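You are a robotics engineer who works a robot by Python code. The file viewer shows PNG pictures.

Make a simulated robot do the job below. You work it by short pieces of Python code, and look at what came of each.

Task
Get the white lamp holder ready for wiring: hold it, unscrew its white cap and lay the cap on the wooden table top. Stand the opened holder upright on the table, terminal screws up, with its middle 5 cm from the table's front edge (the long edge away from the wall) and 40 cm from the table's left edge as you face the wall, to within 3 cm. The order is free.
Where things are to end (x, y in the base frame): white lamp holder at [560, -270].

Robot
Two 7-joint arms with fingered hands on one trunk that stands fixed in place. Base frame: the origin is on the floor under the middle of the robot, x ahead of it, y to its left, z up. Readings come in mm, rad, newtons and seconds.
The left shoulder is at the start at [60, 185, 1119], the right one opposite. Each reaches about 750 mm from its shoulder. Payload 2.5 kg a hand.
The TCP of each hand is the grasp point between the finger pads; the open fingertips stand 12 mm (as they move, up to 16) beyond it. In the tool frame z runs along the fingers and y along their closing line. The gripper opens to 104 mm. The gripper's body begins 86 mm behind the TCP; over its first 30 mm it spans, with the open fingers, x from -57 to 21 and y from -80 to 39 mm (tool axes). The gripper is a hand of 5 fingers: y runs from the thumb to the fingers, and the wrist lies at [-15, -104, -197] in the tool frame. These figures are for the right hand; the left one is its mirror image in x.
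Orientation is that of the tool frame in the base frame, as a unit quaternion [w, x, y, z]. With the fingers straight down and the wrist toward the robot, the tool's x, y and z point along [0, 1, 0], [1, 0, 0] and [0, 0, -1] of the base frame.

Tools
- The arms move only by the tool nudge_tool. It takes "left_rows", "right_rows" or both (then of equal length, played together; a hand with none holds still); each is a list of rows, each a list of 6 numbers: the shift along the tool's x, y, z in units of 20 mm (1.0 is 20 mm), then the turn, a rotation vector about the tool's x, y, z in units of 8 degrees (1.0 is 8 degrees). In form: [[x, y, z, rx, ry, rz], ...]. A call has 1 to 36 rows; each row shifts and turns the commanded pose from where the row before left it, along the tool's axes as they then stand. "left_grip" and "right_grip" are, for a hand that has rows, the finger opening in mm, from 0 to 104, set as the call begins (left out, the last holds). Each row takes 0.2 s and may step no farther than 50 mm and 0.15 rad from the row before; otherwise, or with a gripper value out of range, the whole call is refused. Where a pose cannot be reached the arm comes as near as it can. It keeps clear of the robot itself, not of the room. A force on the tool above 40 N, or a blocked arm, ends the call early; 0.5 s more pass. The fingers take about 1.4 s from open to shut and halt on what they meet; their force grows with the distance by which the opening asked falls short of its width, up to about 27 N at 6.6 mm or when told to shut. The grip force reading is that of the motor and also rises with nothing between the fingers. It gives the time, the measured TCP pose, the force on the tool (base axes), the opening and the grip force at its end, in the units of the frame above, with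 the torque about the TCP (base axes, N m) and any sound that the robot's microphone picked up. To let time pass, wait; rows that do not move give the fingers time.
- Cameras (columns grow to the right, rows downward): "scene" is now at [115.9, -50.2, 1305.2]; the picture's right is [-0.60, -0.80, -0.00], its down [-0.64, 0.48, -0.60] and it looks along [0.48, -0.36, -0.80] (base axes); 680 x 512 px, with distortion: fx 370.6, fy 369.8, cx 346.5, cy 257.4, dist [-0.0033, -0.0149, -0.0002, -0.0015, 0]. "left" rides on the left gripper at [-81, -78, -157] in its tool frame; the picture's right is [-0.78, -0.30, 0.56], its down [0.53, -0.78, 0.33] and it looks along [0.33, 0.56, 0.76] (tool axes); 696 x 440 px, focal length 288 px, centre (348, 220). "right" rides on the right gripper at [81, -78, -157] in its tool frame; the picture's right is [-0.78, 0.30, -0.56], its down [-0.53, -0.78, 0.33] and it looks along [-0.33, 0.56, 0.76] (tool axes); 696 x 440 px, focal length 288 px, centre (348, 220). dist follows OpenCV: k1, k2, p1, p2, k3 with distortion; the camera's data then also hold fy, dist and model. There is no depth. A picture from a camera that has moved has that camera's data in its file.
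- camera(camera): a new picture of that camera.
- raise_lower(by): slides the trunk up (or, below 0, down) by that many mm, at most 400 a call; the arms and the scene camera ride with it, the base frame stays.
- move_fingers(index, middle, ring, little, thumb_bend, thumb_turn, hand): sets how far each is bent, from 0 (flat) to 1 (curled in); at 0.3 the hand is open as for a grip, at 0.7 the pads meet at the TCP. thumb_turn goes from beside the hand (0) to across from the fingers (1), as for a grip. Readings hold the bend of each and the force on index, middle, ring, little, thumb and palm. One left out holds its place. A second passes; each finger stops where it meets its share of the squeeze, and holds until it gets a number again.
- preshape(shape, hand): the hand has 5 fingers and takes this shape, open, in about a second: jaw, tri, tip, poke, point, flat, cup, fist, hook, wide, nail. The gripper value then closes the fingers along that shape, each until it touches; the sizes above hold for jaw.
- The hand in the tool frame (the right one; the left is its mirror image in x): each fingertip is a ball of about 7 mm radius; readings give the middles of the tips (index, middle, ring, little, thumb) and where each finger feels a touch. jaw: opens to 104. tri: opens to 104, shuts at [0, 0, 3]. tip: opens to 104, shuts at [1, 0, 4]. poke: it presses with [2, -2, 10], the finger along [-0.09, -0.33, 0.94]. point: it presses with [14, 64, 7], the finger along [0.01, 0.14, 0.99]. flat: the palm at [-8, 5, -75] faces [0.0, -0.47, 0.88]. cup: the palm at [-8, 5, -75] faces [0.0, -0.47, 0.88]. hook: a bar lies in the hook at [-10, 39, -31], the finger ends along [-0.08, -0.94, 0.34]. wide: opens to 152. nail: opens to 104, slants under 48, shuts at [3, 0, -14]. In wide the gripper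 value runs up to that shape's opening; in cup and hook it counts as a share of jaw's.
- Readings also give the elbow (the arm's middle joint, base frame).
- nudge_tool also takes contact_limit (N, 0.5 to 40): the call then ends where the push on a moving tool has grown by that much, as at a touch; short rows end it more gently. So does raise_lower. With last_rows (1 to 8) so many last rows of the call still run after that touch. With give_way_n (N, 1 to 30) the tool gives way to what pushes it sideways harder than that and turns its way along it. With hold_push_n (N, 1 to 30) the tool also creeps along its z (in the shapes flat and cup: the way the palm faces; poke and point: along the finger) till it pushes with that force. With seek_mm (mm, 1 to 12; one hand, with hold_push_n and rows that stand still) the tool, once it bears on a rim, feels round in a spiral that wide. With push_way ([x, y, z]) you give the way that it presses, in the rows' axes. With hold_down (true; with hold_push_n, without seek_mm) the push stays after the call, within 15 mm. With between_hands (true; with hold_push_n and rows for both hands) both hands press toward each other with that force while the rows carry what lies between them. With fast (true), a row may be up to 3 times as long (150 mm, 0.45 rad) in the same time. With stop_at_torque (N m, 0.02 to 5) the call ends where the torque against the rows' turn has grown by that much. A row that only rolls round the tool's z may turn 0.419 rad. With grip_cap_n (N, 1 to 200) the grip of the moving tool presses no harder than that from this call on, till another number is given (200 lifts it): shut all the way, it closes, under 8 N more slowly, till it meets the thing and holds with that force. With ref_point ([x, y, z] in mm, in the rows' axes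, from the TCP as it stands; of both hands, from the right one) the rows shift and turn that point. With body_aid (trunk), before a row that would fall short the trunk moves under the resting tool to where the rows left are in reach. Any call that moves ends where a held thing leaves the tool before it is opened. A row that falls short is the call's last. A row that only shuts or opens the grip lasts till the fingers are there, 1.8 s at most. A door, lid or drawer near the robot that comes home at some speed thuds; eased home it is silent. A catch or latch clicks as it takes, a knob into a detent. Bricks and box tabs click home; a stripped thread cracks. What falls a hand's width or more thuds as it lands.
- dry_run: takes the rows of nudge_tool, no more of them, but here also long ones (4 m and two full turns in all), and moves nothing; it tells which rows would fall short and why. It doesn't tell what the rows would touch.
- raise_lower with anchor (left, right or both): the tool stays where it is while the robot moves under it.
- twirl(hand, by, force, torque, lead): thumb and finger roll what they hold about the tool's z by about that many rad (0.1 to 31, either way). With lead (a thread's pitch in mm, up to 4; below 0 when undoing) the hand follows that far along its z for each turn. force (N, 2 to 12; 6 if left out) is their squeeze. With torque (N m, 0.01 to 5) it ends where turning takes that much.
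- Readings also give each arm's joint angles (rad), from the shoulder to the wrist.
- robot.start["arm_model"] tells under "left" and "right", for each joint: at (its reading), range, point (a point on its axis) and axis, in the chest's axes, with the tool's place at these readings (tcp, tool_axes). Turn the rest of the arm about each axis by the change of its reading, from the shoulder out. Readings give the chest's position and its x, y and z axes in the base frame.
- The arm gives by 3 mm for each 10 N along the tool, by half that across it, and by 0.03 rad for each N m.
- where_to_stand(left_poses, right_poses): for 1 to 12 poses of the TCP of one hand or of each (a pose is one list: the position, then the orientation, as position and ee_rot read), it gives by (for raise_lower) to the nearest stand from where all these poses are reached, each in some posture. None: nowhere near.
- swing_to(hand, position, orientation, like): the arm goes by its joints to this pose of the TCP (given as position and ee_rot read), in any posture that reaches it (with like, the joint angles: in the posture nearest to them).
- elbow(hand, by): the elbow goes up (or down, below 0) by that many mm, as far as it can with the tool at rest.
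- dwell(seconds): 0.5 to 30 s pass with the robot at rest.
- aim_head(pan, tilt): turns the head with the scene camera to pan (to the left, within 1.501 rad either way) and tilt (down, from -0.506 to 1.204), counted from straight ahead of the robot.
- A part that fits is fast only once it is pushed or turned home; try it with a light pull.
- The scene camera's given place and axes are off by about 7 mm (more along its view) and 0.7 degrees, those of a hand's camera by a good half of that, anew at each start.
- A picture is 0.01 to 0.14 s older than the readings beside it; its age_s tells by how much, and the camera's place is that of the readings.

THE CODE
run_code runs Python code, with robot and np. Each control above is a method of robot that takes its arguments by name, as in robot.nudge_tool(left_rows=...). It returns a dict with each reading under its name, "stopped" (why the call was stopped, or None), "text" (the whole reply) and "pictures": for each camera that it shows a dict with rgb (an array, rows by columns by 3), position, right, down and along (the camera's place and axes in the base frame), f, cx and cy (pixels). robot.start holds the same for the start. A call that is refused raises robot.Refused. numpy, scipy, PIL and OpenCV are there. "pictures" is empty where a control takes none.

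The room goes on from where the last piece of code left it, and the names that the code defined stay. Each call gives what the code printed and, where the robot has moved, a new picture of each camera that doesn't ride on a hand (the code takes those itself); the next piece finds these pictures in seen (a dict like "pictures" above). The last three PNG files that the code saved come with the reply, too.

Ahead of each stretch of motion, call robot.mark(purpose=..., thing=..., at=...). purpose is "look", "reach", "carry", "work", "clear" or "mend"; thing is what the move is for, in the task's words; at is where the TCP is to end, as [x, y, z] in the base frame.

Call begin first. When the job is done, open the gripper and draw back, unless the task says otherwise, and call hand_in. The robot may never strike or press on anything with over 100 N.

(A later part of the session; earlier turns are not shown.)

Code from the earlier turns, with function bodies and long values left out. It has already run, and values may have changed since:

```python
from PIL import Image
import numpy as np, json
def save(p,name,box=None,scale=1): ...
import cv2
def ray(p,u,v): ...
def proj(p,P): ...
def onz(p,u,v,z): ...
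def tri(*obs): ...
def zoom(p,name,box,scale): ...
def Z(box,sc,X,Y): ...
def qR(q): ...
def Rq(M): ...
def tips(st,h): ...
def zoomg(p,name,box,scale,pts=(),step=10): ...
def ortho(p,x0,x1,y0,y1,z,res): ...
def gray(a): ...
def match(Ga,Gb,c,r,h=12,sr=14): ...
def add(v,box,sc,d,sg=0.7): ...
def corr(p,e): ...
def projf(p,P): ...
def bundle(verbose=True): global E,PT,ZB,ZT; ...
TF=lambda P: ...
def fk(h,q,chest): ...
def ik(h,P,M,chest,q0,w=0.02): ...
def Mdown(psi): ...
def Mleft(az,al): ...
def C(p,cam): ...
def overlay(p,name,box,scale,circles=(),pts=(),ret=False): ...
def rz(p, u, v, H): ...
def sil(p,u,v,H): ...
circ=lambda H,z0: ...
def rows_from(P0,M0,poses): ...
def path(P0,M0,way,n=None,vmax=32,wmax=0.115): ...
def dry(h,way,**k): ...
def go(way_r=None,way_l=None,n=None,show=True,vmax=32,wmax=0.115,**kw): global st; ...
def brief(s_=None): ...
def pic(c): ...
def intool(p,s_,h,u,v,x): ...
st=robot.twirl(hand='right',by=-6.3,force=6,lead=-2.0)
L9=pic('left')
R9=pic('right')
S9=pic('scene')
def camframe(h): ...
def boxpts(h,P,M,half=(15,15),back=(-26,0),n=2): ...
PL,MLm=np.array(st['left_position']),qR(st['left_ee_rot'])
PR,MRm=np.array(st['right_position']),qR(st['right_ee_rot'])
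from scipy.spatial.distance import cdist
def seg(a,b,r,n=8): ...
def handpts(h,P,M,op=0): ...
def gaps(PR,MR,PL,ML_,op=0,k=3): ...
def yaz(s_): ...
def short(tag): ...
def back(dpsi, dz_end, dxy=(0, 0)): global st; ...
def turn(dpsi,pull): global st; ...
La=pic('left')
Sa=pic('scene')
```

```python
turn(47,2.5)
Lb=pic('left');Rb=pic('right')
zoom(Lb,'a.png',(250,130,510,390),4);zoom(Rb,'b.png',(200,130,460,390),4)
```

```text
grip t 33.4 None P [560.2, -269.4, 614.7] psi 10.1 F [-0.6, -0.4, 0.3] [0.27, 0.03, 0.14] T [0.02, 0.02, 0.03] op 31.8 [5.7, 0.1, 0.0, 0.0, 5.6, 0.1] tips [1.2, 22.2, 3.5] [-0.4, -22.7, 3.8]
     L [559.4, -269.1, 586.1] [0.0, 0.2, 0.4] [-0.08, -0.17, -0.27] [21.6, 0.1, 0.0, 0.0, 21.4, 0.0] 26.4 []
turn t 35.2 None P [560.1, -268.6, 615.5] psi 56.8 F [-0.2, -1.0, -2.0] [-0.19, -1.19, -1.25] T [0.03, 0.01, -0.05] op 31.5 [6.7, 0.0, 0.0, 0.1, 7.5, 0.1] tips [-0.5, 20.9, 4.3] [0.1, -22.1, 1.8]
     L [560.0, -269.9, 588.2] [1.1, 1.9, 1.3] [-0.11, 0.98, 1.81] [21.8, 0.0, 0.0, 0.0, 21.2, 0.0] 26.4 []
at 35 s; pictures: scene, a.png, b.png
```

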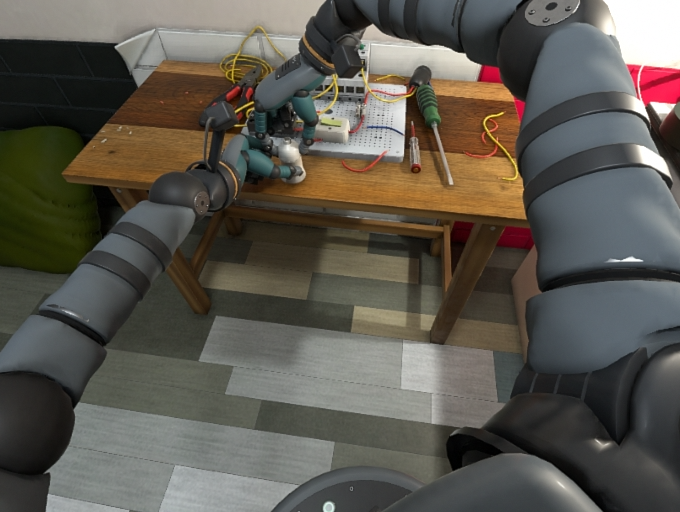

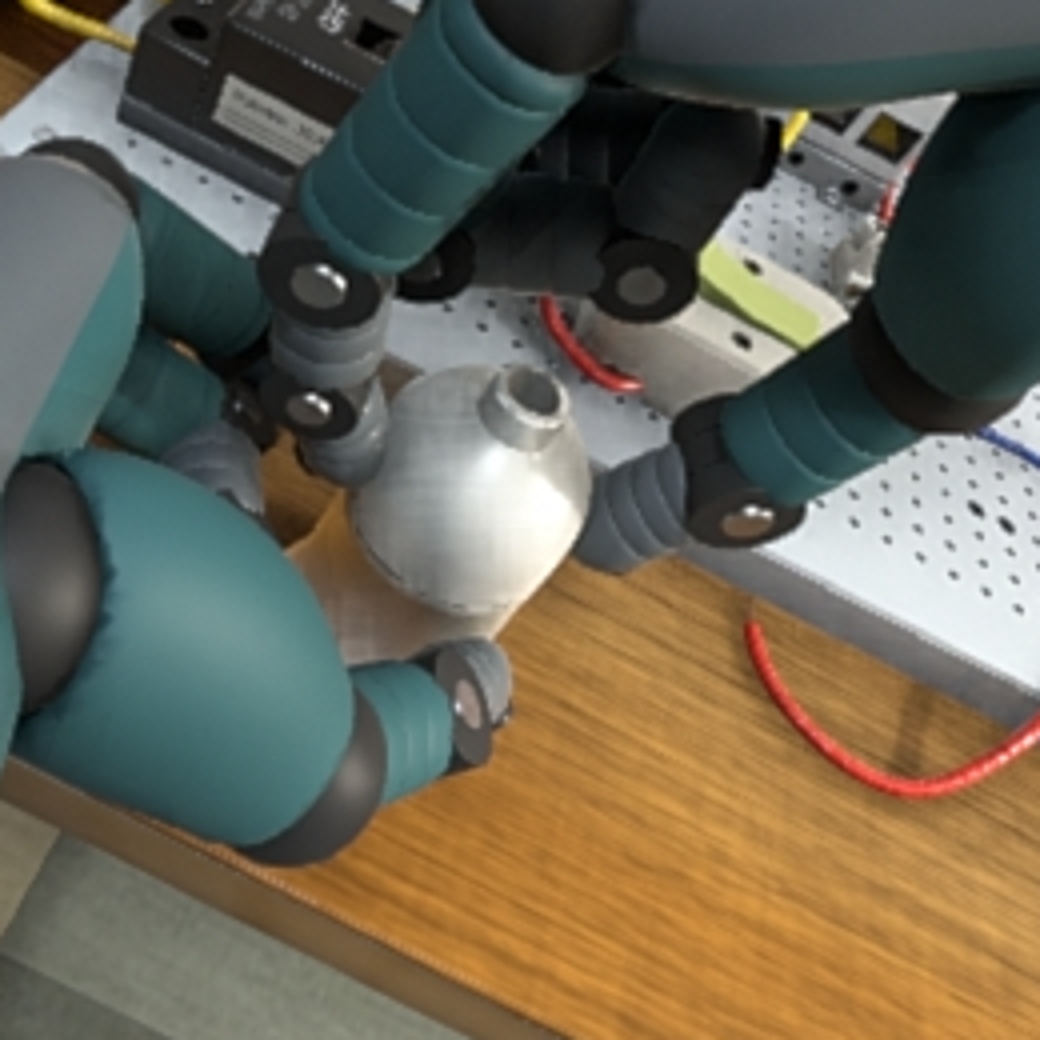

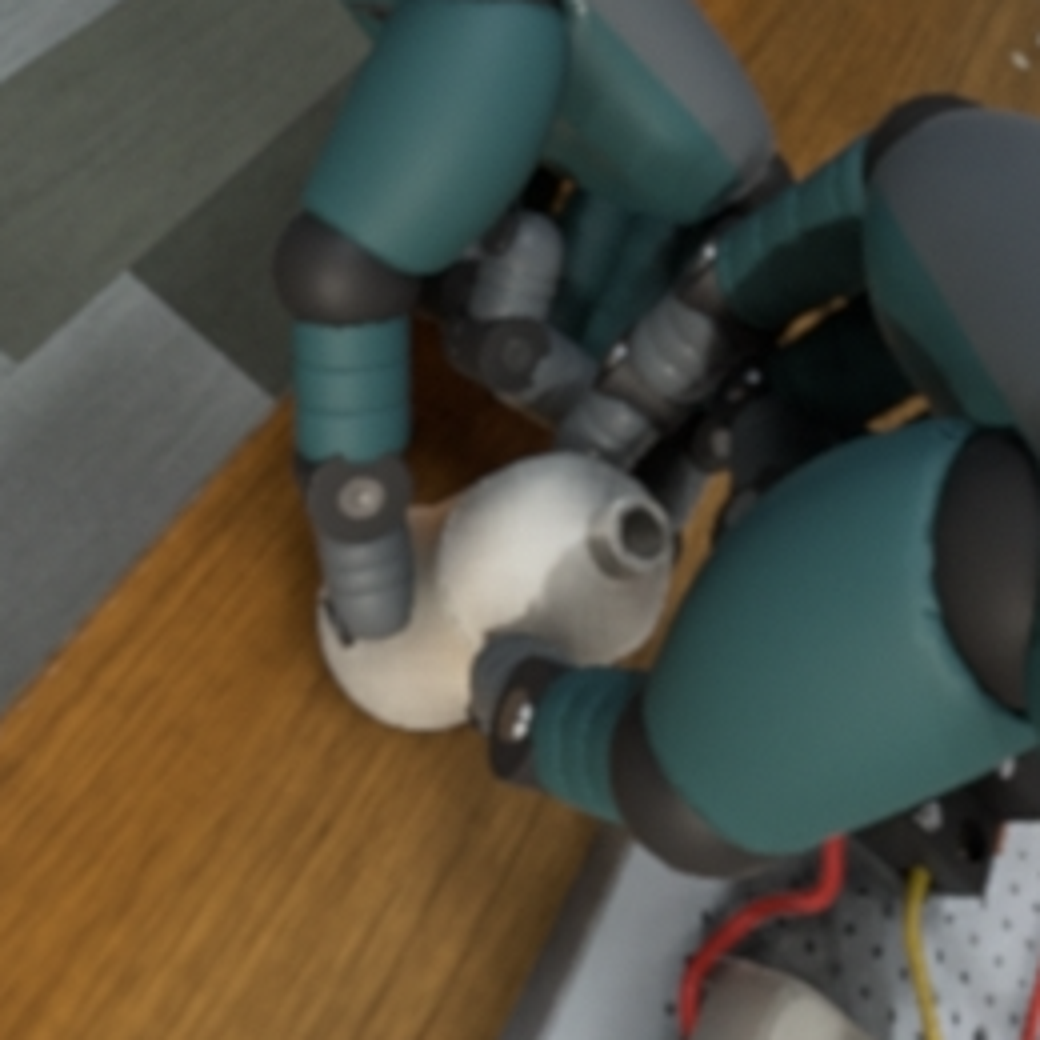

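```python
total=69;lastpull=2.5;shots=[]
def strokes(k,pull=3.0,d=48):
    global total,lastpull
    for i in range(k):
        back(d,-lastpull+0.3)
        if st['stopped'] or max(st['right_finger forces'])>1 or min(st['left_finger forces'][0],st['left_finger forces'][4])<12: return 'check'
        turn(d,pull);lastpull=pull;total+=d
        sig=(st['left_mean force'][2]-st['right_mean force'][2])/2
        print('== total',total,'pull',round(sig,2));shots.append(pic('left'))
        if st['stopped']: return 'stopped'
        if sig<0.7: return 'free?'
print(strokes(4))
Image.fromarray(np.hstack([cv2.resize(p['rgb'][200:310,320:420],None,fx=3.5,fy=3.5,interpolation=cv2.INTER_CUBIC) for p in shots[-4:]])).save('a.png')
zoom(pic('right'),'b.png',(200,130,460,390),4)
```

```text
back t 38.7 None P [557.9, -269.0, 615.3] psi 9.3 F [-0.6, -0.2, 0.5] None T [0.01, -0.01, 0.01] op 42.3 [0.1, 0.1, 0.0, 0.0, 0.1, 0.1] tips [0.2, 28.0, 3.2] [0.0, -27.9, 2.3]
     L [559.4, -267.8, 586.4] [0.8, 0.0, 0.6] None [21.6, 0.0, 0.0, 0.0, 21.3, 0.0] 26.4 []
grip t 39.8 None P [558.2, -269.4, 614.3] psi 9.3 F [2.4, 0.6, 1.7] [0.72, 0.32, -0.03] T [0.0, -0.03, -0.01] op 27.3 [7.5, 0.0, 0.0, 0.0, 5.3, 0.0] tips [0.5, 21.1, 4.7] [-0.5, -22.3, 2.9]
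     L [559.0, -268.2, 586.4] [-1.5, -0.7, -0.2] [-0.7, -0.35, 0.18] [20.8, 0.0, 0.0, 0.1, 22.6, 0.0] 26.4 []
turn t 41.6 None P [557.5, -267.6, 616.3] psi 57.0 F [0.8, -0.4, -3.2] [0.7, 0.13, -2.27] T [0.0, 0.03, -0.02] op 25.6 [8.3, 0.0, 0.0, 0.0, 8.1, 0.1] tips [0.5, 20.6, 4.3] [-0.5, -22.3, 2.9]
     L [560.5, -269.7, 586.2] [-0.3, 0.8, 1.5] [-0.6, -0.08, 2.09] [21.0, 0.0, 0.1, 0.1, 21.8, 0.0] 26.4 []
== total 117 pull 2.18
back t 44.3 None P [558.0, -267.8, 612.9] psi 9.1 F [-0.4, 0.4, 0.9] None T [-0.01, -0.02, 0.0] op 40.3 [0.0, 0.0, 0.0, 0.1, 0.0, 0.1] tips [-0.5, 26.8, 3.7] [0.2, -28.7, 2.9]
     L [559.7, -269.0, 584.9] [0.0, -0.6, -0.1] None [21.8, 0.0, 0.0, 0.1, 21.5, 0.0] 26.1 []
grip t 45.6 None P [559.6, -268.5, 613.3] psi 9.1 F [1.0, 0.3, 0.2] [0.52, 0.09, 0.48] T [-0.02, -0.02, 0.0] op 29.9 [9.0, 0.0, 0.0, 0.1, 7.7, 0.1] tips [1.3, 21.5, 4.0] [-0.3, -22.0, 3.5]
     L [559.7, -269.1, 585.1] [-1.3, 0.1, -0.2] [-0.48, -0.05, 0.04] [21.4, 0.0, 0.0, 0.0, 22.4, 0.0] 25.5 []
turn t 47.6 None P [558.1, -269.8, 615.5] psi 56.6 F [0.1, -1.9, -4.1] [0.5, -2.03, -3.59] T [-0.05, 0.03, 0.01] op 29.5 [7.4, 0.0, 0.1, 0.0, 8.7, 0.1] tips [1.3, 21.5, 4.0] [-0.3, -22.0, 3.5]
     L [559.6, -268.4, 587.4] [0.5, 1.9, 3.1] [-0.2, 1.79, 2.68] [21.8, 0.1, 0.1, 0.0, 21.7, 0.1] 25.5 []
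== total 165 pull 3.13
back t 50.5 None P [557.2, -268.8, 613.9] psi 9.1 F [-0.5, 0.0, -0.4] None T [0.01, -0.02, 0.01] op 39.7 [0.1, 0.0, 0.0, 0.1, 0.0, 0.0] tips [-0.8, 26.7, 4.1] [0.2, -28.6, 2.5]
     L [559.5, -269.0, 586.7] [0.3, 0.5, -0.4] None [21.4, 0.0, 0.0, 0.0, 21.2, 0.0] 25.5 []
grip t 51.8 None P [557.2, -269.3, 613.4] psi 9.2 F [0.5, -0.9, 0.2] [0.0, -0.08, -0.07] T [0.0, -0.04, -0.02] op 30.0 [7.9, 0.0, 0.1, 0.1, 7.3, 0.1] tips [0.8, 21.7, 3.7] [0.1, -21.0, 3.5]
     L [559.2, -269.5, 586.8] [-0.3, -0.7, -0.9] [-0.13, -0.05, -0.03] [21.1, 0.0, 0.0, 0.0, 21.5, 0.0] 25.4 []
turn t 53.5 None P [557.5, -269.5, 616.3] psi 57.1 F [-0.3, -0.7, -3.2] [-0.03, -1.16, -2.96] T [0.02, 0.02, -0.01] op 29.4 [6.7, 0.1, 0.0, 0.0, 7.8, 0.1] tips [-0.3, 22.6, 4.5] [0.1, -21.0, 3.5]
     L [559.7, -268.1, 587.4] [0.1, 1.9, 2.7] [-0.04, 1.11, 2.44] [21.6, 0.0, 0.0, 0.0, 21.7, 0.0] 25.4 []
== total 213 pull 2.7
back t 56.2 None P [557.6, -268.2, 613.6] psi 8.9 F [-0.1, -1.0, 1.7] None T [0.0, 0.0, 0.0] op 40.9 [0.1, 0.1, 0.0, 0.1, 0.1, 0.1] tips [-0.3, 26.2, 4.7] [0.5, -28.8, 2.9]
     L [559.2, -268.2, 586.0] [0.4, -0.9, -0.4] None [21.5, 0.0, 0.1, 0.0, 21.3, 0.1] 25.4 []
grip t 57.3 None P [557.1, -267.7, 614.0] psi 8.9 F [0.3, -0.1, 0.5] [0.13, -0.08, -0.08] T [-0.01, -0.01, 0.01] op 29.6 [3.3, 0.0, 0.0, 0.0, 2.9, 0.1] tips [0.0, 23.7, 3.7] [0.4, -22.7, 3.3]
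     L [559.0, -268.5, 586.0] [-0.3, 0.8, 0.3] [-0.05, 0.12, -0.09] [21.2, 0.0, 0.0, 0.0, 21.3, 0.0] 25.0 []
turn t 59.1 None P [558.0, -268.1, 617.9] psi 56.9 F [-1.8, -0.7, -2.8] [-1.81, -0.41, -1.88] T [-0.01, 0.03, 0.02] op 27.9 [7.0, 0.0, 0.0, 0.1, 8.1, 0.0] tips [0.5, 21.7, 3.8] [1.6, -21.3, 2.6]
     L [559.8, -268.6, 587.7] [0.5, 0.8, 3.0] [1.12, 0.87, 1.72] [22.0, 0.0, 0.0, 0.0, 20.9, 0.0] 25.0 []
== total 261 pull 1.8
None
at 59 s; pictures: scene, a.png, b.png
```

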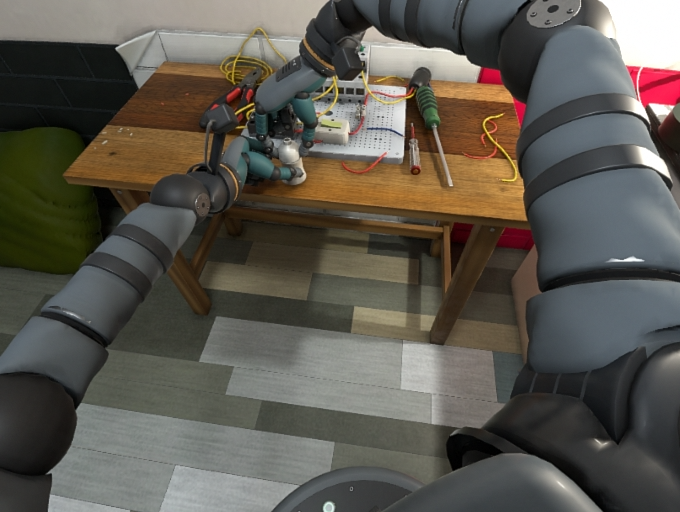

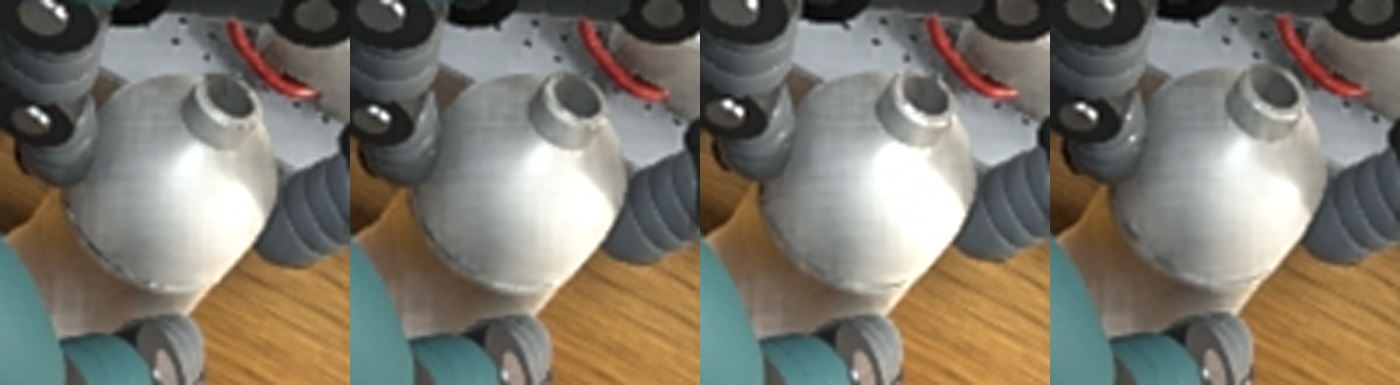

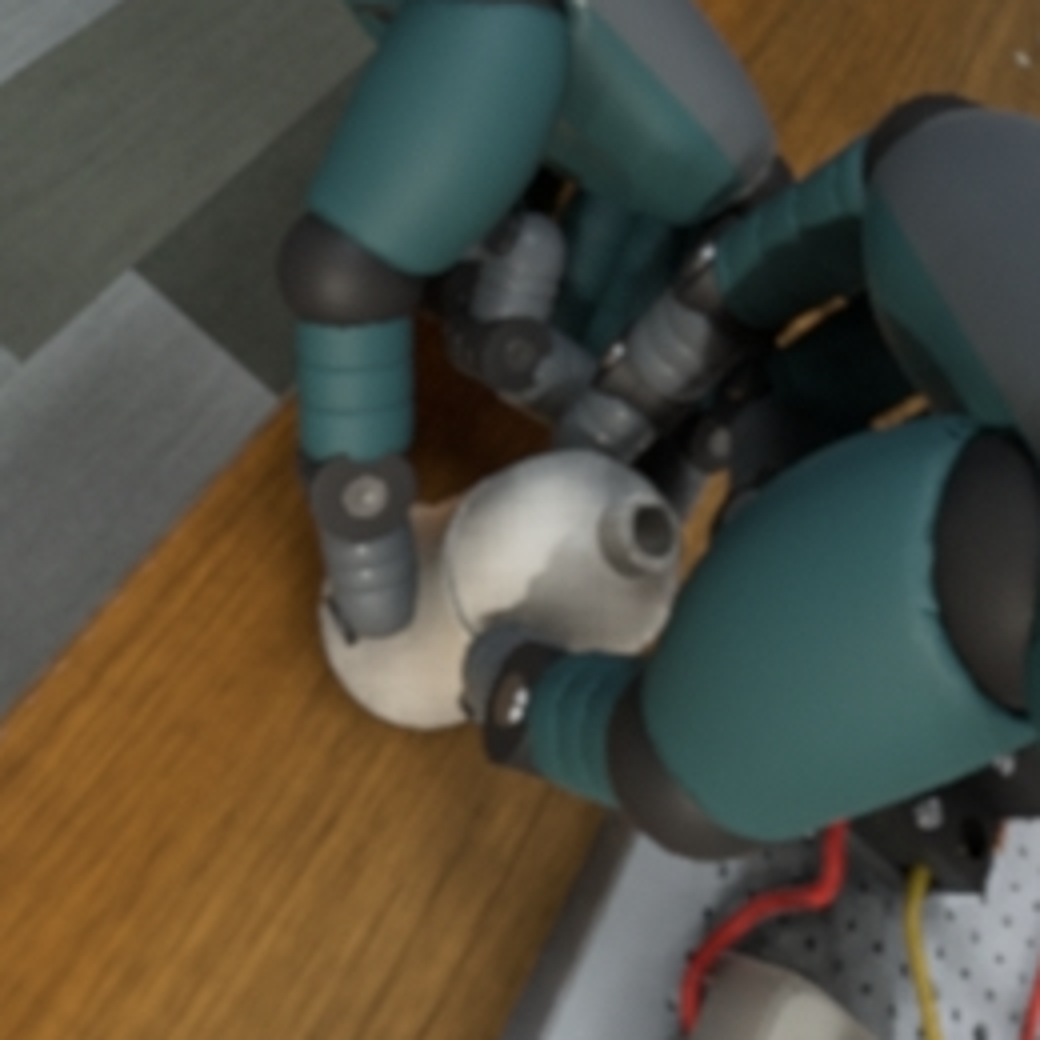

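```python
print(st['left_fingertips'],st['left_touch'],st['left_bend'])
def strokes(k,pull=3.0,d=48,dxy=(0,0)):
    global total,lastpull
    for i in range(k):
        back(d,-lastpull+0.4,dxy if i==0 else (0,0))
        if st['stopped'] or max(st['right_finger forces'])>1 or min(st['left_finger forces'][0],st['left_finger forces'][4])<12: return 'check'
        turn(d,pull);lastpull=pull;total+=d
        sig=(st['left_mean force'][2]-st['right_mean force'][2])/2
        print('== total',total,'pull',round(sig,2));shots.append(pic('left'))
        if st['stopped']: return 'stopped'
        if sig<0.7: return 'free?'
print(strokes(3,dxy=(-0.8,1.0)))
print(st['left_fingertips'],st['left_touch'])
Image.fromarray(np.hstack([cv2.resize(p['rgb'][200:310,320:420],None,fx=3.5,fy=3.5,interpolation=cv2.INTER_CUBIC) for p in shots[-4:]])).save('a.png')
zoom(pic('right'),'b.png',(200,130,460,390),4)
```

```text
[[-0.4, 21.1, 4.2], [9.7, -2.9, -58.9], [25.0, -3.8, -66.0], [36.4, -5.8, -69.9], [-0.9, -20.7, 3.0]] [[-1.0, 17.9, 4.4], None, None, None, [-0.5, -17.4, 2.8]] [0.59, 1.0, 1.0, 1.0, 0.59, 1.0]
back t 62.0 None P [559.4, -268.6, 616.2] psi 9.4 F [-0.3, 0.2, 0.0] None T [0.04, -0.01, 0.03] op 39.7 [0.0, 0.0, 0.0, 0.1, 0.0, 0.0] tips [-0.2, 26.9, 3.4] [-0.5, -28.8, 2.6]
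     L [560.2, -269.2, 586.3] [-0.7, 1.0, 0.0] None [21.4, 0.0, 0.0, 0.0, 21.2, 0.1] 25.0 []
grip t 63.3 None P [559.2, -269.6, 614.8] psi 9.4 F [2.2, -1.0, 1.1] [0.43, -0.04, 0.17] T [0.0, -0.02, -0.03] op 30.5 [8.6, 0.0, 0.0, 0.1, 7.2, 0.0] tips [0.6, 21.6, 4.4] [-0.6, -23.1, 3.3]
     L [559.9, -269.6, 586.5] [-1.2, 0.6, 1.0] [-0.56, -0.06, 0.41] [21.0, 0.0, 0.1, 0.1, 22.0, 0.0] 24.9 []
turn t 65.2 None P [559.1, -269.8, 617.4] psi 57.0 F [-0.7, 1.0, -3.2] [-0.02, 0.24, -1.84] T [0.01, 0.01, -0.03] op 30.1 [7.6, 0.0, 0.1, 0.0, 7.4, 0.0] tips [0.6, 21.6, 4.4] [-0.6, -23.1, 3.3]
     L [560.5, -268.5, 587.0] [-0.3, 0.2, 2.8] [-0.41, 0.28, 3.02] [21.7, 0.0, 0.0, 0.1, 21.5, 0.0] 24.9 []
== total 309 pull 2.43
back t 67.8 None P [558.3, -267.7, 615.0] psi 9.0 F [-0.9, 0.0, -0.3] None T [-0.02, -0.03, -0.01] op 41.8 [0.0, 0.0, 0.0, 0.0, 0.0, 0.0] tips [0.2, 27.3, 4.0] [0.3, -28.5, 2.8]
     L [559.1, -267.8, 586.4] [-0.5, -0.4, 1.0] None [21.7, 0.0, 0.0, 0.1, 21.8, 0.0] 24.9 []
grip t 68.9 None P [559.0, -269.0, 615.5] psi 9.1 F [-0.5, -0.5, 0.3] [0.22, -0.08, 0.17] T [0.02, -0.01, 0.01] op 31.2 [5.8, 0.0, 0.0, 0.1, 5.8, 0.0] tips [1.0, 21.8, 4.6] [0.5, -21.9, 2.3]
     L [559.0, -268.2, 586.5] [-0.3, -0.6, 0.3] [-0.07, -0.01, 0.28] [21.9, 0.0, 0.0, 0.1, 21.7, 0.1] 24.9 []
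turn t 70.7 None P [560.5, -269.3, 617.0] psi 57.1 F [-1.1, -1.0, -3.1] [-0.97, -0.72, -3.2] T [-0.02, -0.02, -0.01] op 29.8 [6.9, 0.0, 0.0, 0.0, 8.0, 0.1] tips [-0.8, 21.0, 4.6] [0.5, -21.9, 2.3]
     L [559.1, -268.4, 588.4] [0.5, 1.5, 2.4] [0.64, 1.29, 2.88] [21.9, 0.0, 0.0, 0.0, 21.3, 0.0] 24.9 []
== total 357 pull 3.04
back t 73.4 None P [559.6, -268.4, 616.6] psi 9.2 F [-0.1, 0.4, 0.1] None T [0.0, -0.01, -0.02] op 40.4 [0.0, 0.0, 0.0, 0.0, 0.1, 0.0] tips [0.1, 26.6, 4.5] [0.1, -28.4, 2.2]
     L [559.3, -268.5, 586.1] [0.4, -0.3, -1.0] None [21.5, 0.0, 0.0, 0.0, 21.5, 0.0] 24.9 []
grip t 74.7 None P [559.7, -268.5, 616.6] psi 9.2 F [-0.7, 0.1, -0.4] [-0.15, 0.09, -0.07] T [0.01, -0.02, -0.01] op 31.8 [3.2, 0.0, 0.0, 0.0, 3.7, 0.1] tips [0.8, 22.4, 3.3] [0.0, -22.3, 3.3]
     L [559.4, -268.5, 586.2] [0.2, 0.0, 0.5] [0.37, 0.3, 0.0] [21.8, 0.0, 0.0, 0.1, 21.1, 0.0] 24.9 []
turn t 76.6 None P [560.0, -268.5, 619.4] psi 57.4 F [-3.4, 0.6, -1.9] [-2.97, 0.38, -1.54] T [0.01, -0.01, -0.03] op 29.0 [7.4, 0.0, 0.1, 0.0, 7.8, 0.0] tips [1.3, 20.3, 4.0] [1.0, -22.8, 2.8]
     L [559.7, -269.6, 586.2] [1.7, -0.6, 0.9] [2.27, -0.56, 1.33] [23.4, 0.0, 0.0, 0.0, 20.2, 0.0] 26.3 []
== total 405 pull 1.44
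None
[[-3.9, 21.1, 5.0], [9.7, -2.9, -58.9], [25.0, -3.8, -66.0], [36.4, -5.8, -69.9], [1.0, -20.3, 2.0]] [[-4.2, 17.7, 4.2], None, None, None, [0.1, -16.2, 1.4]]
at 77 s; pictures: scene, a.png, b.png
```

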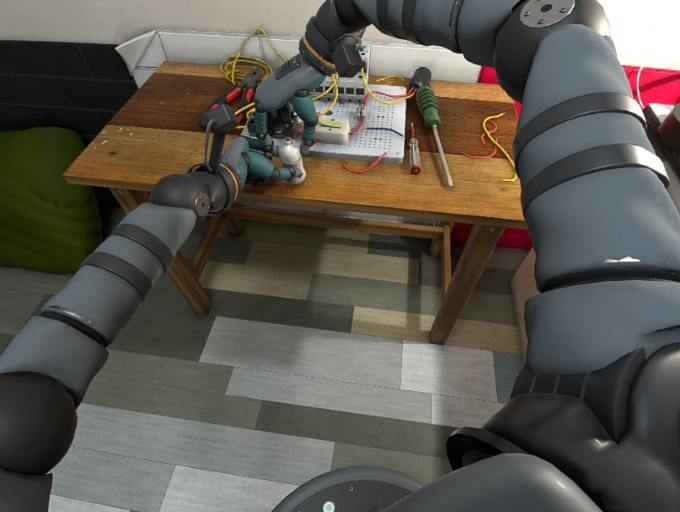

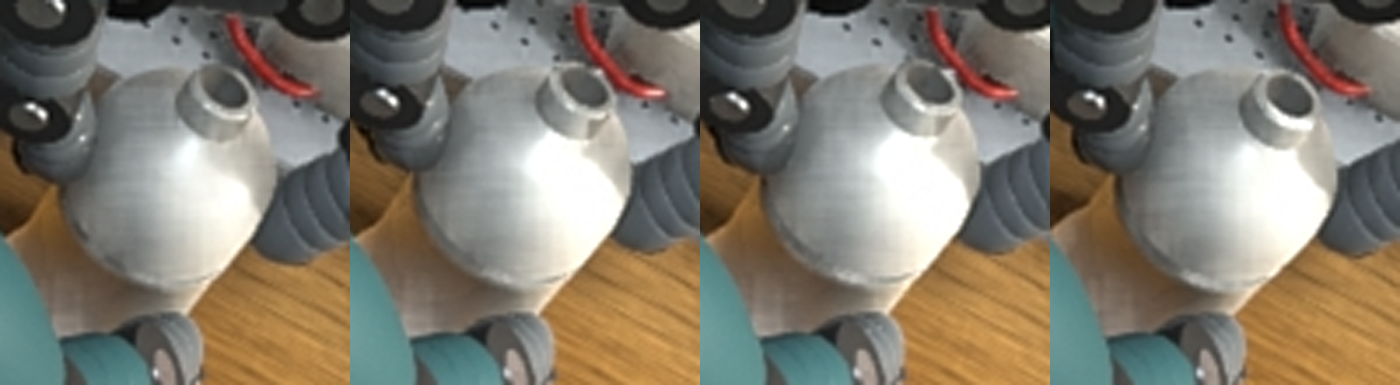

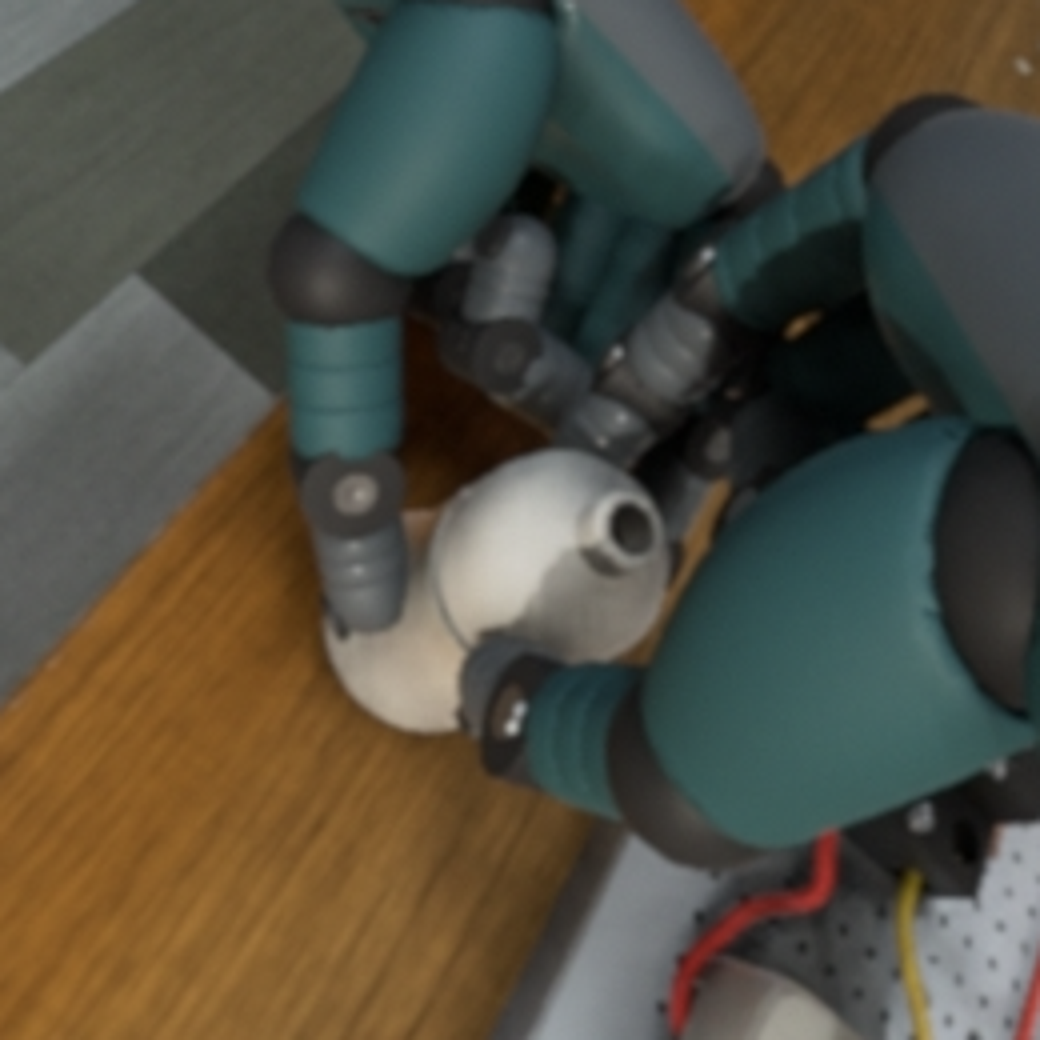

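```python
Lc_=pic('left');Rc_=pic('right');Sc_=pic('scene');stc=st
zoom(Lc_,'a.png',(290,180,450,330),7)
zoom(Sc_,'b.png',(250,115,330,195),13)
im1=Image.fromarray(R9['rgb']).crop((270,230,390,330)).resize((720,600),Image.BICUBIC);im2=Image.fromarray(Rc_['rgb']).crop((270,230,390,330)).resize((720,600),Image.BICUBIC)
Image.fromarray(np.hstack([im1,im2])).save('c.png')
print(st['text'])
```

```text
clock: 76.6
left_position: [559.7, -269.6, 586.2]
left_ee_rot: [0.319, 0.654, 0.581, -0.364]
left_contact_force: [1.7, -0.6, 0.9]
left_mean force: [2.27, -0.56, 1.33]
left_wrist_torque: [0.0, 0.14, 0.01]
left_opening: 26.3
left_gripper_force: 21.7
left_shape: tip
left_bend: [0.58, 1.0, 1.0, 1.0, 0.59, 1.0]
left_finger forces: [23.4, 0.0, 0.0, 0.0, 20.2, 0.0]
left_fingertips: [[-3.9, 21.1, 5.0], [9.7, -2.9, -58.9], [25.0, -3.8, -66.0], [36.4, -5.8, -69.9], [1.0, -20.3, 2.0]]
left_touch: [[-4.2, 17.7, 4.2], -, -, -, [0.1, -16.2, 1.4]]
left_joint angles: [1.227, -0.201, -1.312, 0.764, 1.192, -0.414, 1.114]
left_elbow: [304.2, 112.5, 698.8]
right_position: [560.0, -268.5, 619.4]
right_ee_rot: [-0.004, 0.281, 0.96, 0.0]
right_contact_force: [-3.4, 0.6, -1.9]
right_mean force: [-2.97, 0.38, -1.54]
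right_wrist_torque: [0.01, -0.01, -0.03]
right_opening: 29.0
right_gripper_force: 9.1
right_shape: tip
right_bend: [0.59, 1.0, 1.0, 1.0, 0.59, 1.0]
right_finger forces: [7.4, 0.0, 0.1, 0.0, 7.8, 0.0]
right_fingertips: [[1.3, 20.3, 4.0], [-8.7, -1.9, -59.2], [-24.8, -5.7, -64.8], [-36.2, -4.4, -70.2], [1.0, -22.8, 2.8]]
right_touch: [[0.1, 15.6, 3.6], -, -, -, [0.8, -17.9, 2.8]]
right_joint angles: [-1.168, 2.41, 0.827, 0.922, 2.69, -1.084, -1.168]
right_elbow: [259.2, -350.9, 853.9]
right joints allow a turn about the tool's z of: [0.698, 0.0]
trunk travel left (down, up): [-334.0, 516.0]
chest position: [4.1, -2.3, 781.1]
chest axes: [[1.0, 0.0, -0.0048], [0.0, 1.0, 0.0023], [0.0048, -0.0023, 1.0]]
head pan, tilt: [-0.641, 0.927]
at 77 s; pictures: a.png, b.png, c.png
```

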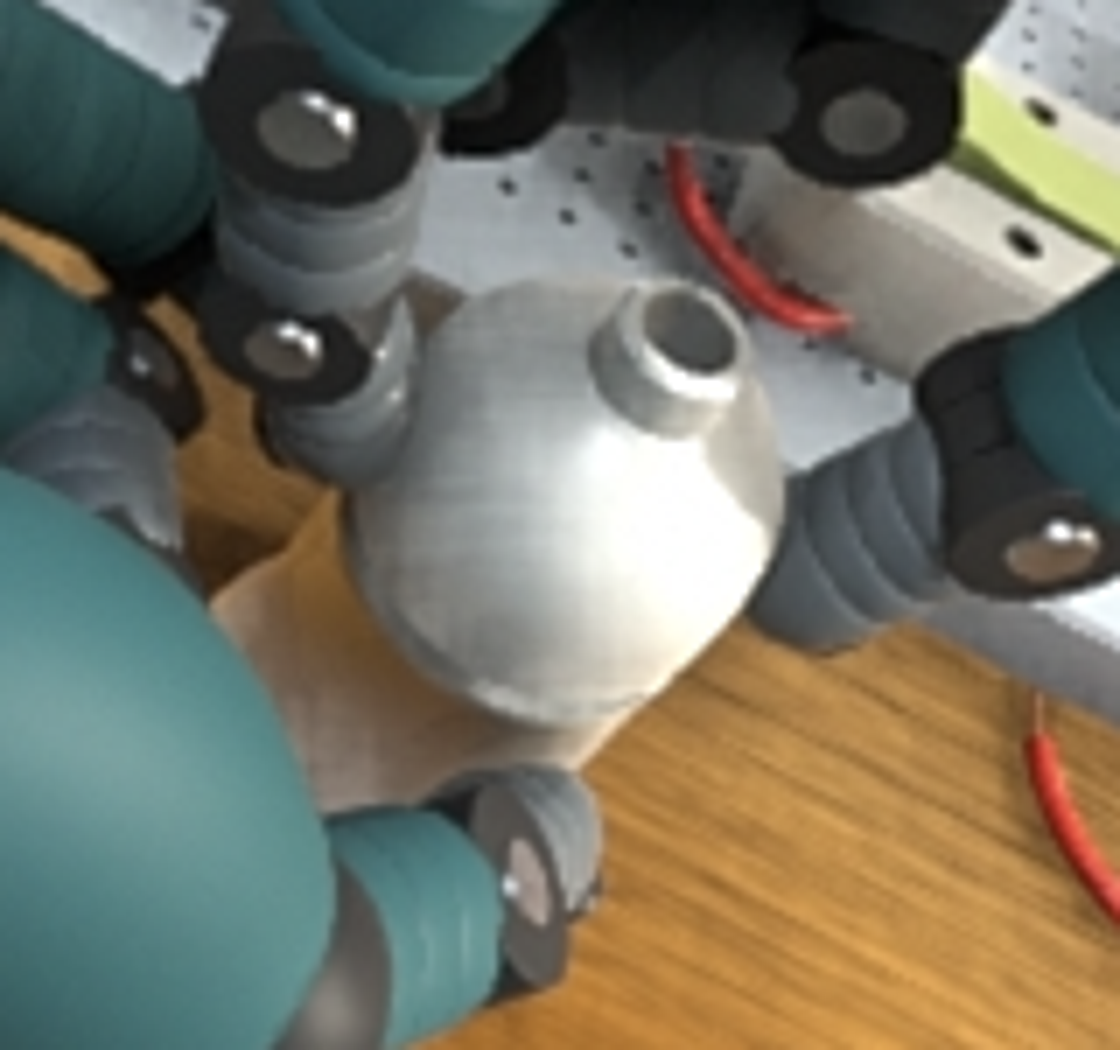

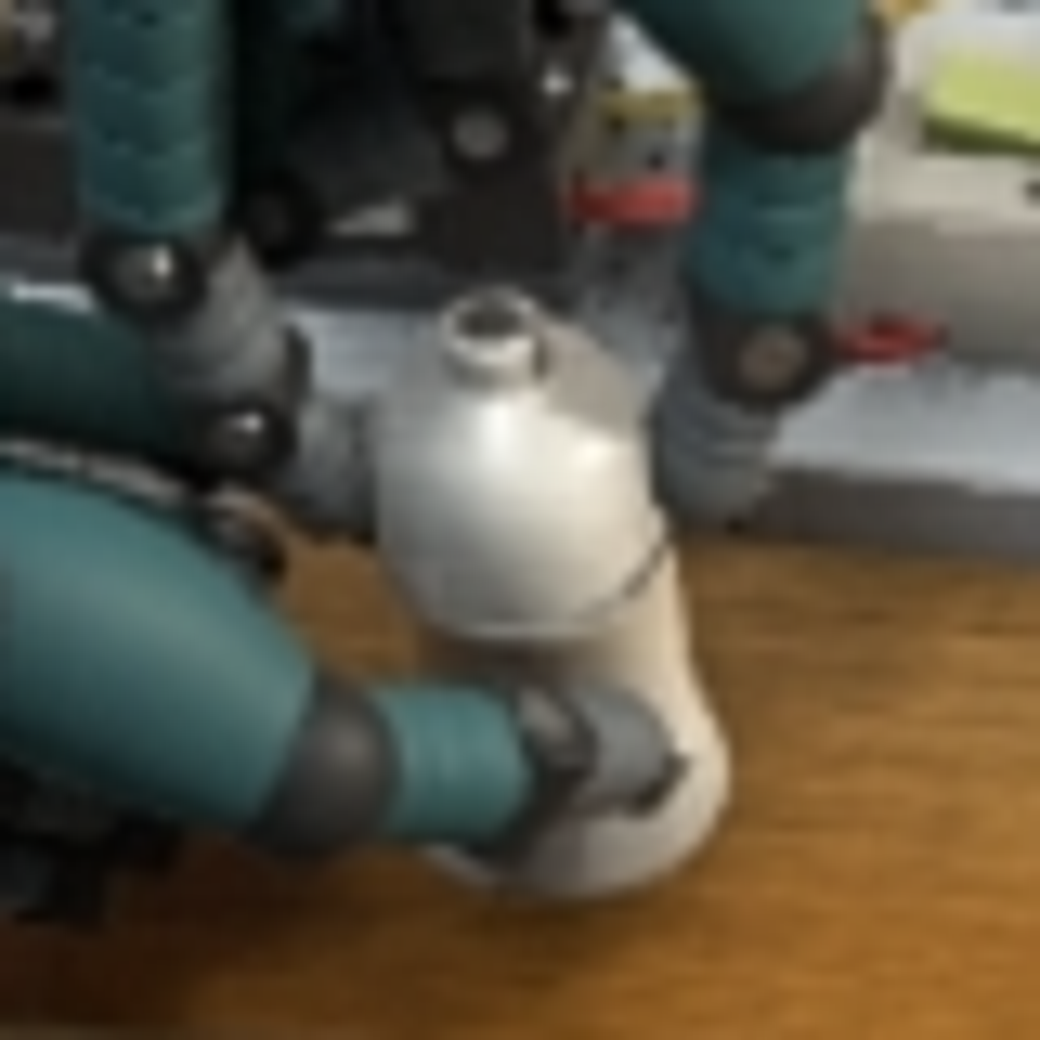

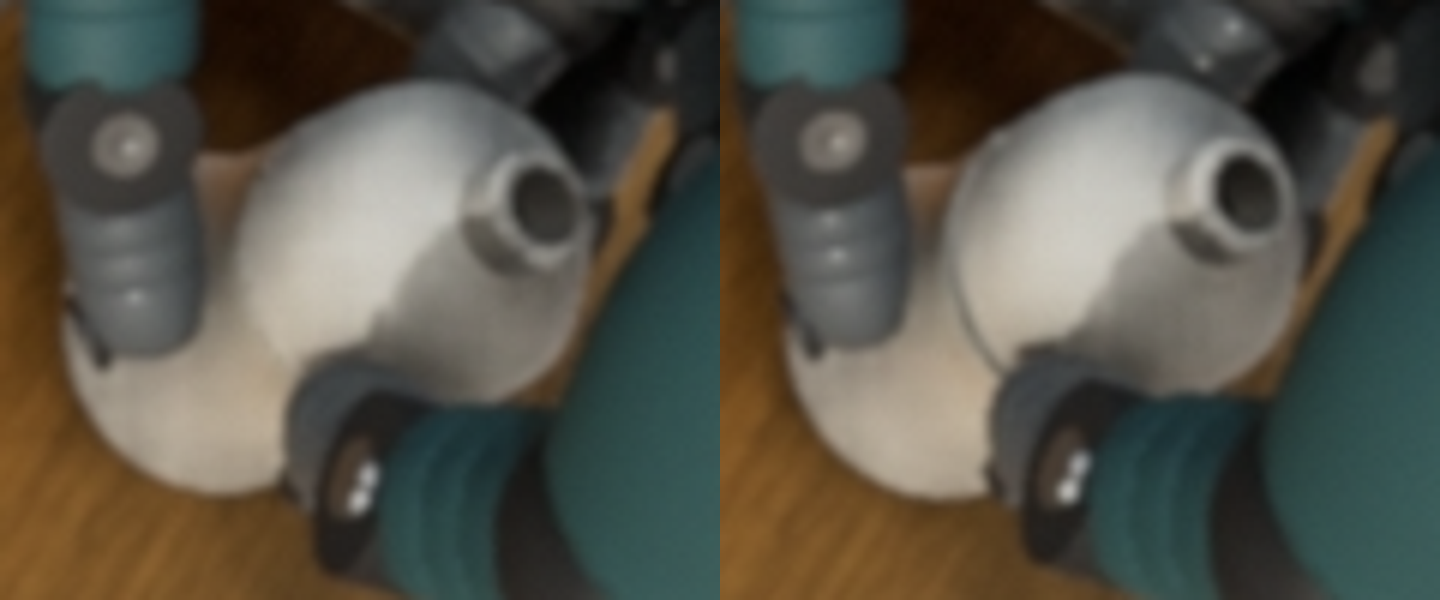

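```python
a=tri((C(R9,'right'),270+543/6,230+204/6),(C(L9,'left'),384.3,230.8),(C(S9,'scene'),288.6,140.2))
b=tri((C(Rc_,'right'),270+528/6,230+193/6),(C(Lc_,'left'),388.6,227.4),(C(Sc_,'scene'),287.8,139.6))
print(a,b,b[0]-a[0])
for p,n in ((R9,'R9'),(Rc_,'Rc')):
    ptsb={'R9':[(62,335),(110,445),(220,494)],'Rc':[(64,330),(115,455),(220,501)]}[n]
    print(n,[onz(C(p,'right'),270+X/6,230+Y/6,ZT+1)[:2] for X,Y in ptsb])
im1=overlay(C(S9,'scene'),None,(260,125,320,195),11,circ([559.3,-270.5],ZT),ret=True);im2=overlay(C(Sc_,'scene'),None,(260,125,320,195),11,circ([559.3,-270.5],ZT),ret=True)
Image.fromarray(np.hstack([im1,im2])).save('a.png')
```

```text
(array([ 557.487, -269.585,  634.056]), [2.2, 1.7, 0.7]) (array([ 557.193, -268.758,  637.471]), [2.2, 2.1, 0.7]) [-0.295  0.827  3.415]
R9 [array([ 538.846, -269.037]), array([ 543.327, -283.04 ]), array([ 557.188, -291.26 ])]
Rc [array([ 541.821, -268.772]), array([ 546.688, -284.802]), array([ 560.176, -292.53 ])]
at 77 s; pictures: a.png
```

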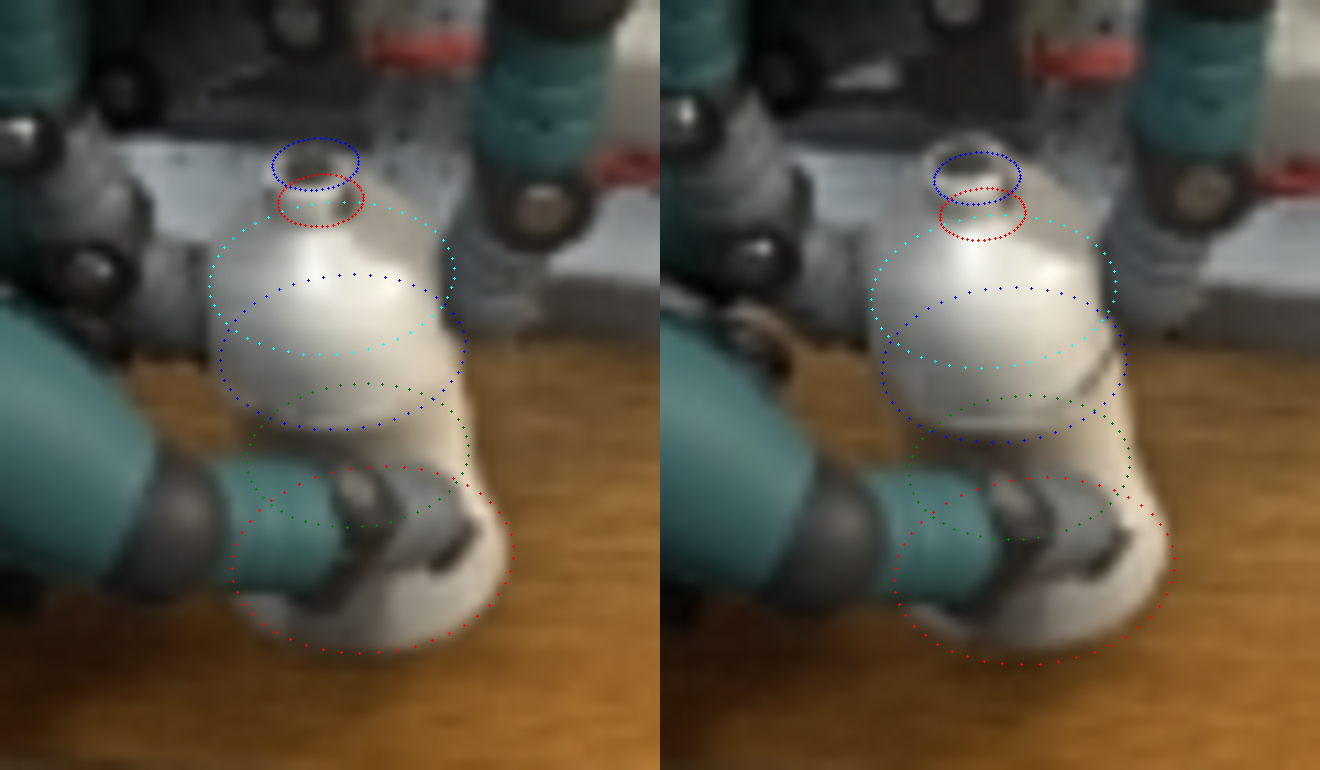

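```python
robot.mark(purpose='work',thing='white cap',at=[560,-269,616])
st=robot.nudge_tool(left_rows=[[0]*6]*2,left_grip=0,grip_cap_n=12);short('ease')
print(st['left_fingertips'][0],st['left_fingertips'][4],st['left_wrist_torque'])
st=robot.nudge_tool(right_rows=[[0,0,1.7/20,0,0,0]]*2+[[0]*6]*2);short('seat')
print(st['left_fingertips'][0],st['left_fingertips'][4],st['left_wrist_torque'])
Ld=pic('left');Rd=pic('right');Sd=pic('scene')
im1=overlay(C(S9,'scene'),None,(260,125,320,195),11,circ([559.3,-270.5],ZT),ret=True);im2=overlay(C(Sd,'scene'),None,(260,125,320,195),11,circ([559.3,-270.5],ZT),ret=True)
Image.fromarray(np.hstack([im1,im2])).save('a.png')
zoom(Rd,'b.png',(270,230,390,330),7)
```

```text
ease t 77.5 None P [559.6, -269.3, 619.2] psi 57.2 F [-0.4, 0.0, -2.0] [-1.36, 0.1, -1.84] T [-0.02, 0.04, 0.04] op 28.8 [7.4, 0.1, 0.0, 0.0, 8.1, 0.0] tips [1.3, 20.3, 4.0] [-0.3, -22.8, 2.3]
     L [559.2, -269.8, 586.6] [0.6, 0.4, 1.5] [1.58, -0.39, 1.51] [13.8, 0.0, 0.0, 0.0, 13.3, 0.0] 27.0 []
[1.1, 20.3, 3.9] [-2.5, -21.9, 3.0] [-0.02, -0.01, 0.01]
seat t 78.4 None P [559.7, -268.4, 616.8] psi 57.2 F [-1.3, -0.2, 0.3] [-1.84, -0.66, 0.18] T [-0.02, 0.03, -0.01] op 28.8 [7.5, 0.0, 0.0, 0.1, 9.0, 0.0] tips [1.3, 20.3, 4.0] [-0.3, -22.8, 2.3]
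     L [559.4, -269.3, 586.0] [2.0, 0.5, 1.1] [1.45, 0.8, 0.83] [12.8, 0.1, 0.0, 0.0, 11.1, 0.0] 27.7 []
[0.2, 21.5, 3.7] [-0.7, -22.2, 3.9] [0.02, 0.03, -0.03]
at 78 s; pictures: scene, a.png, b.png
```

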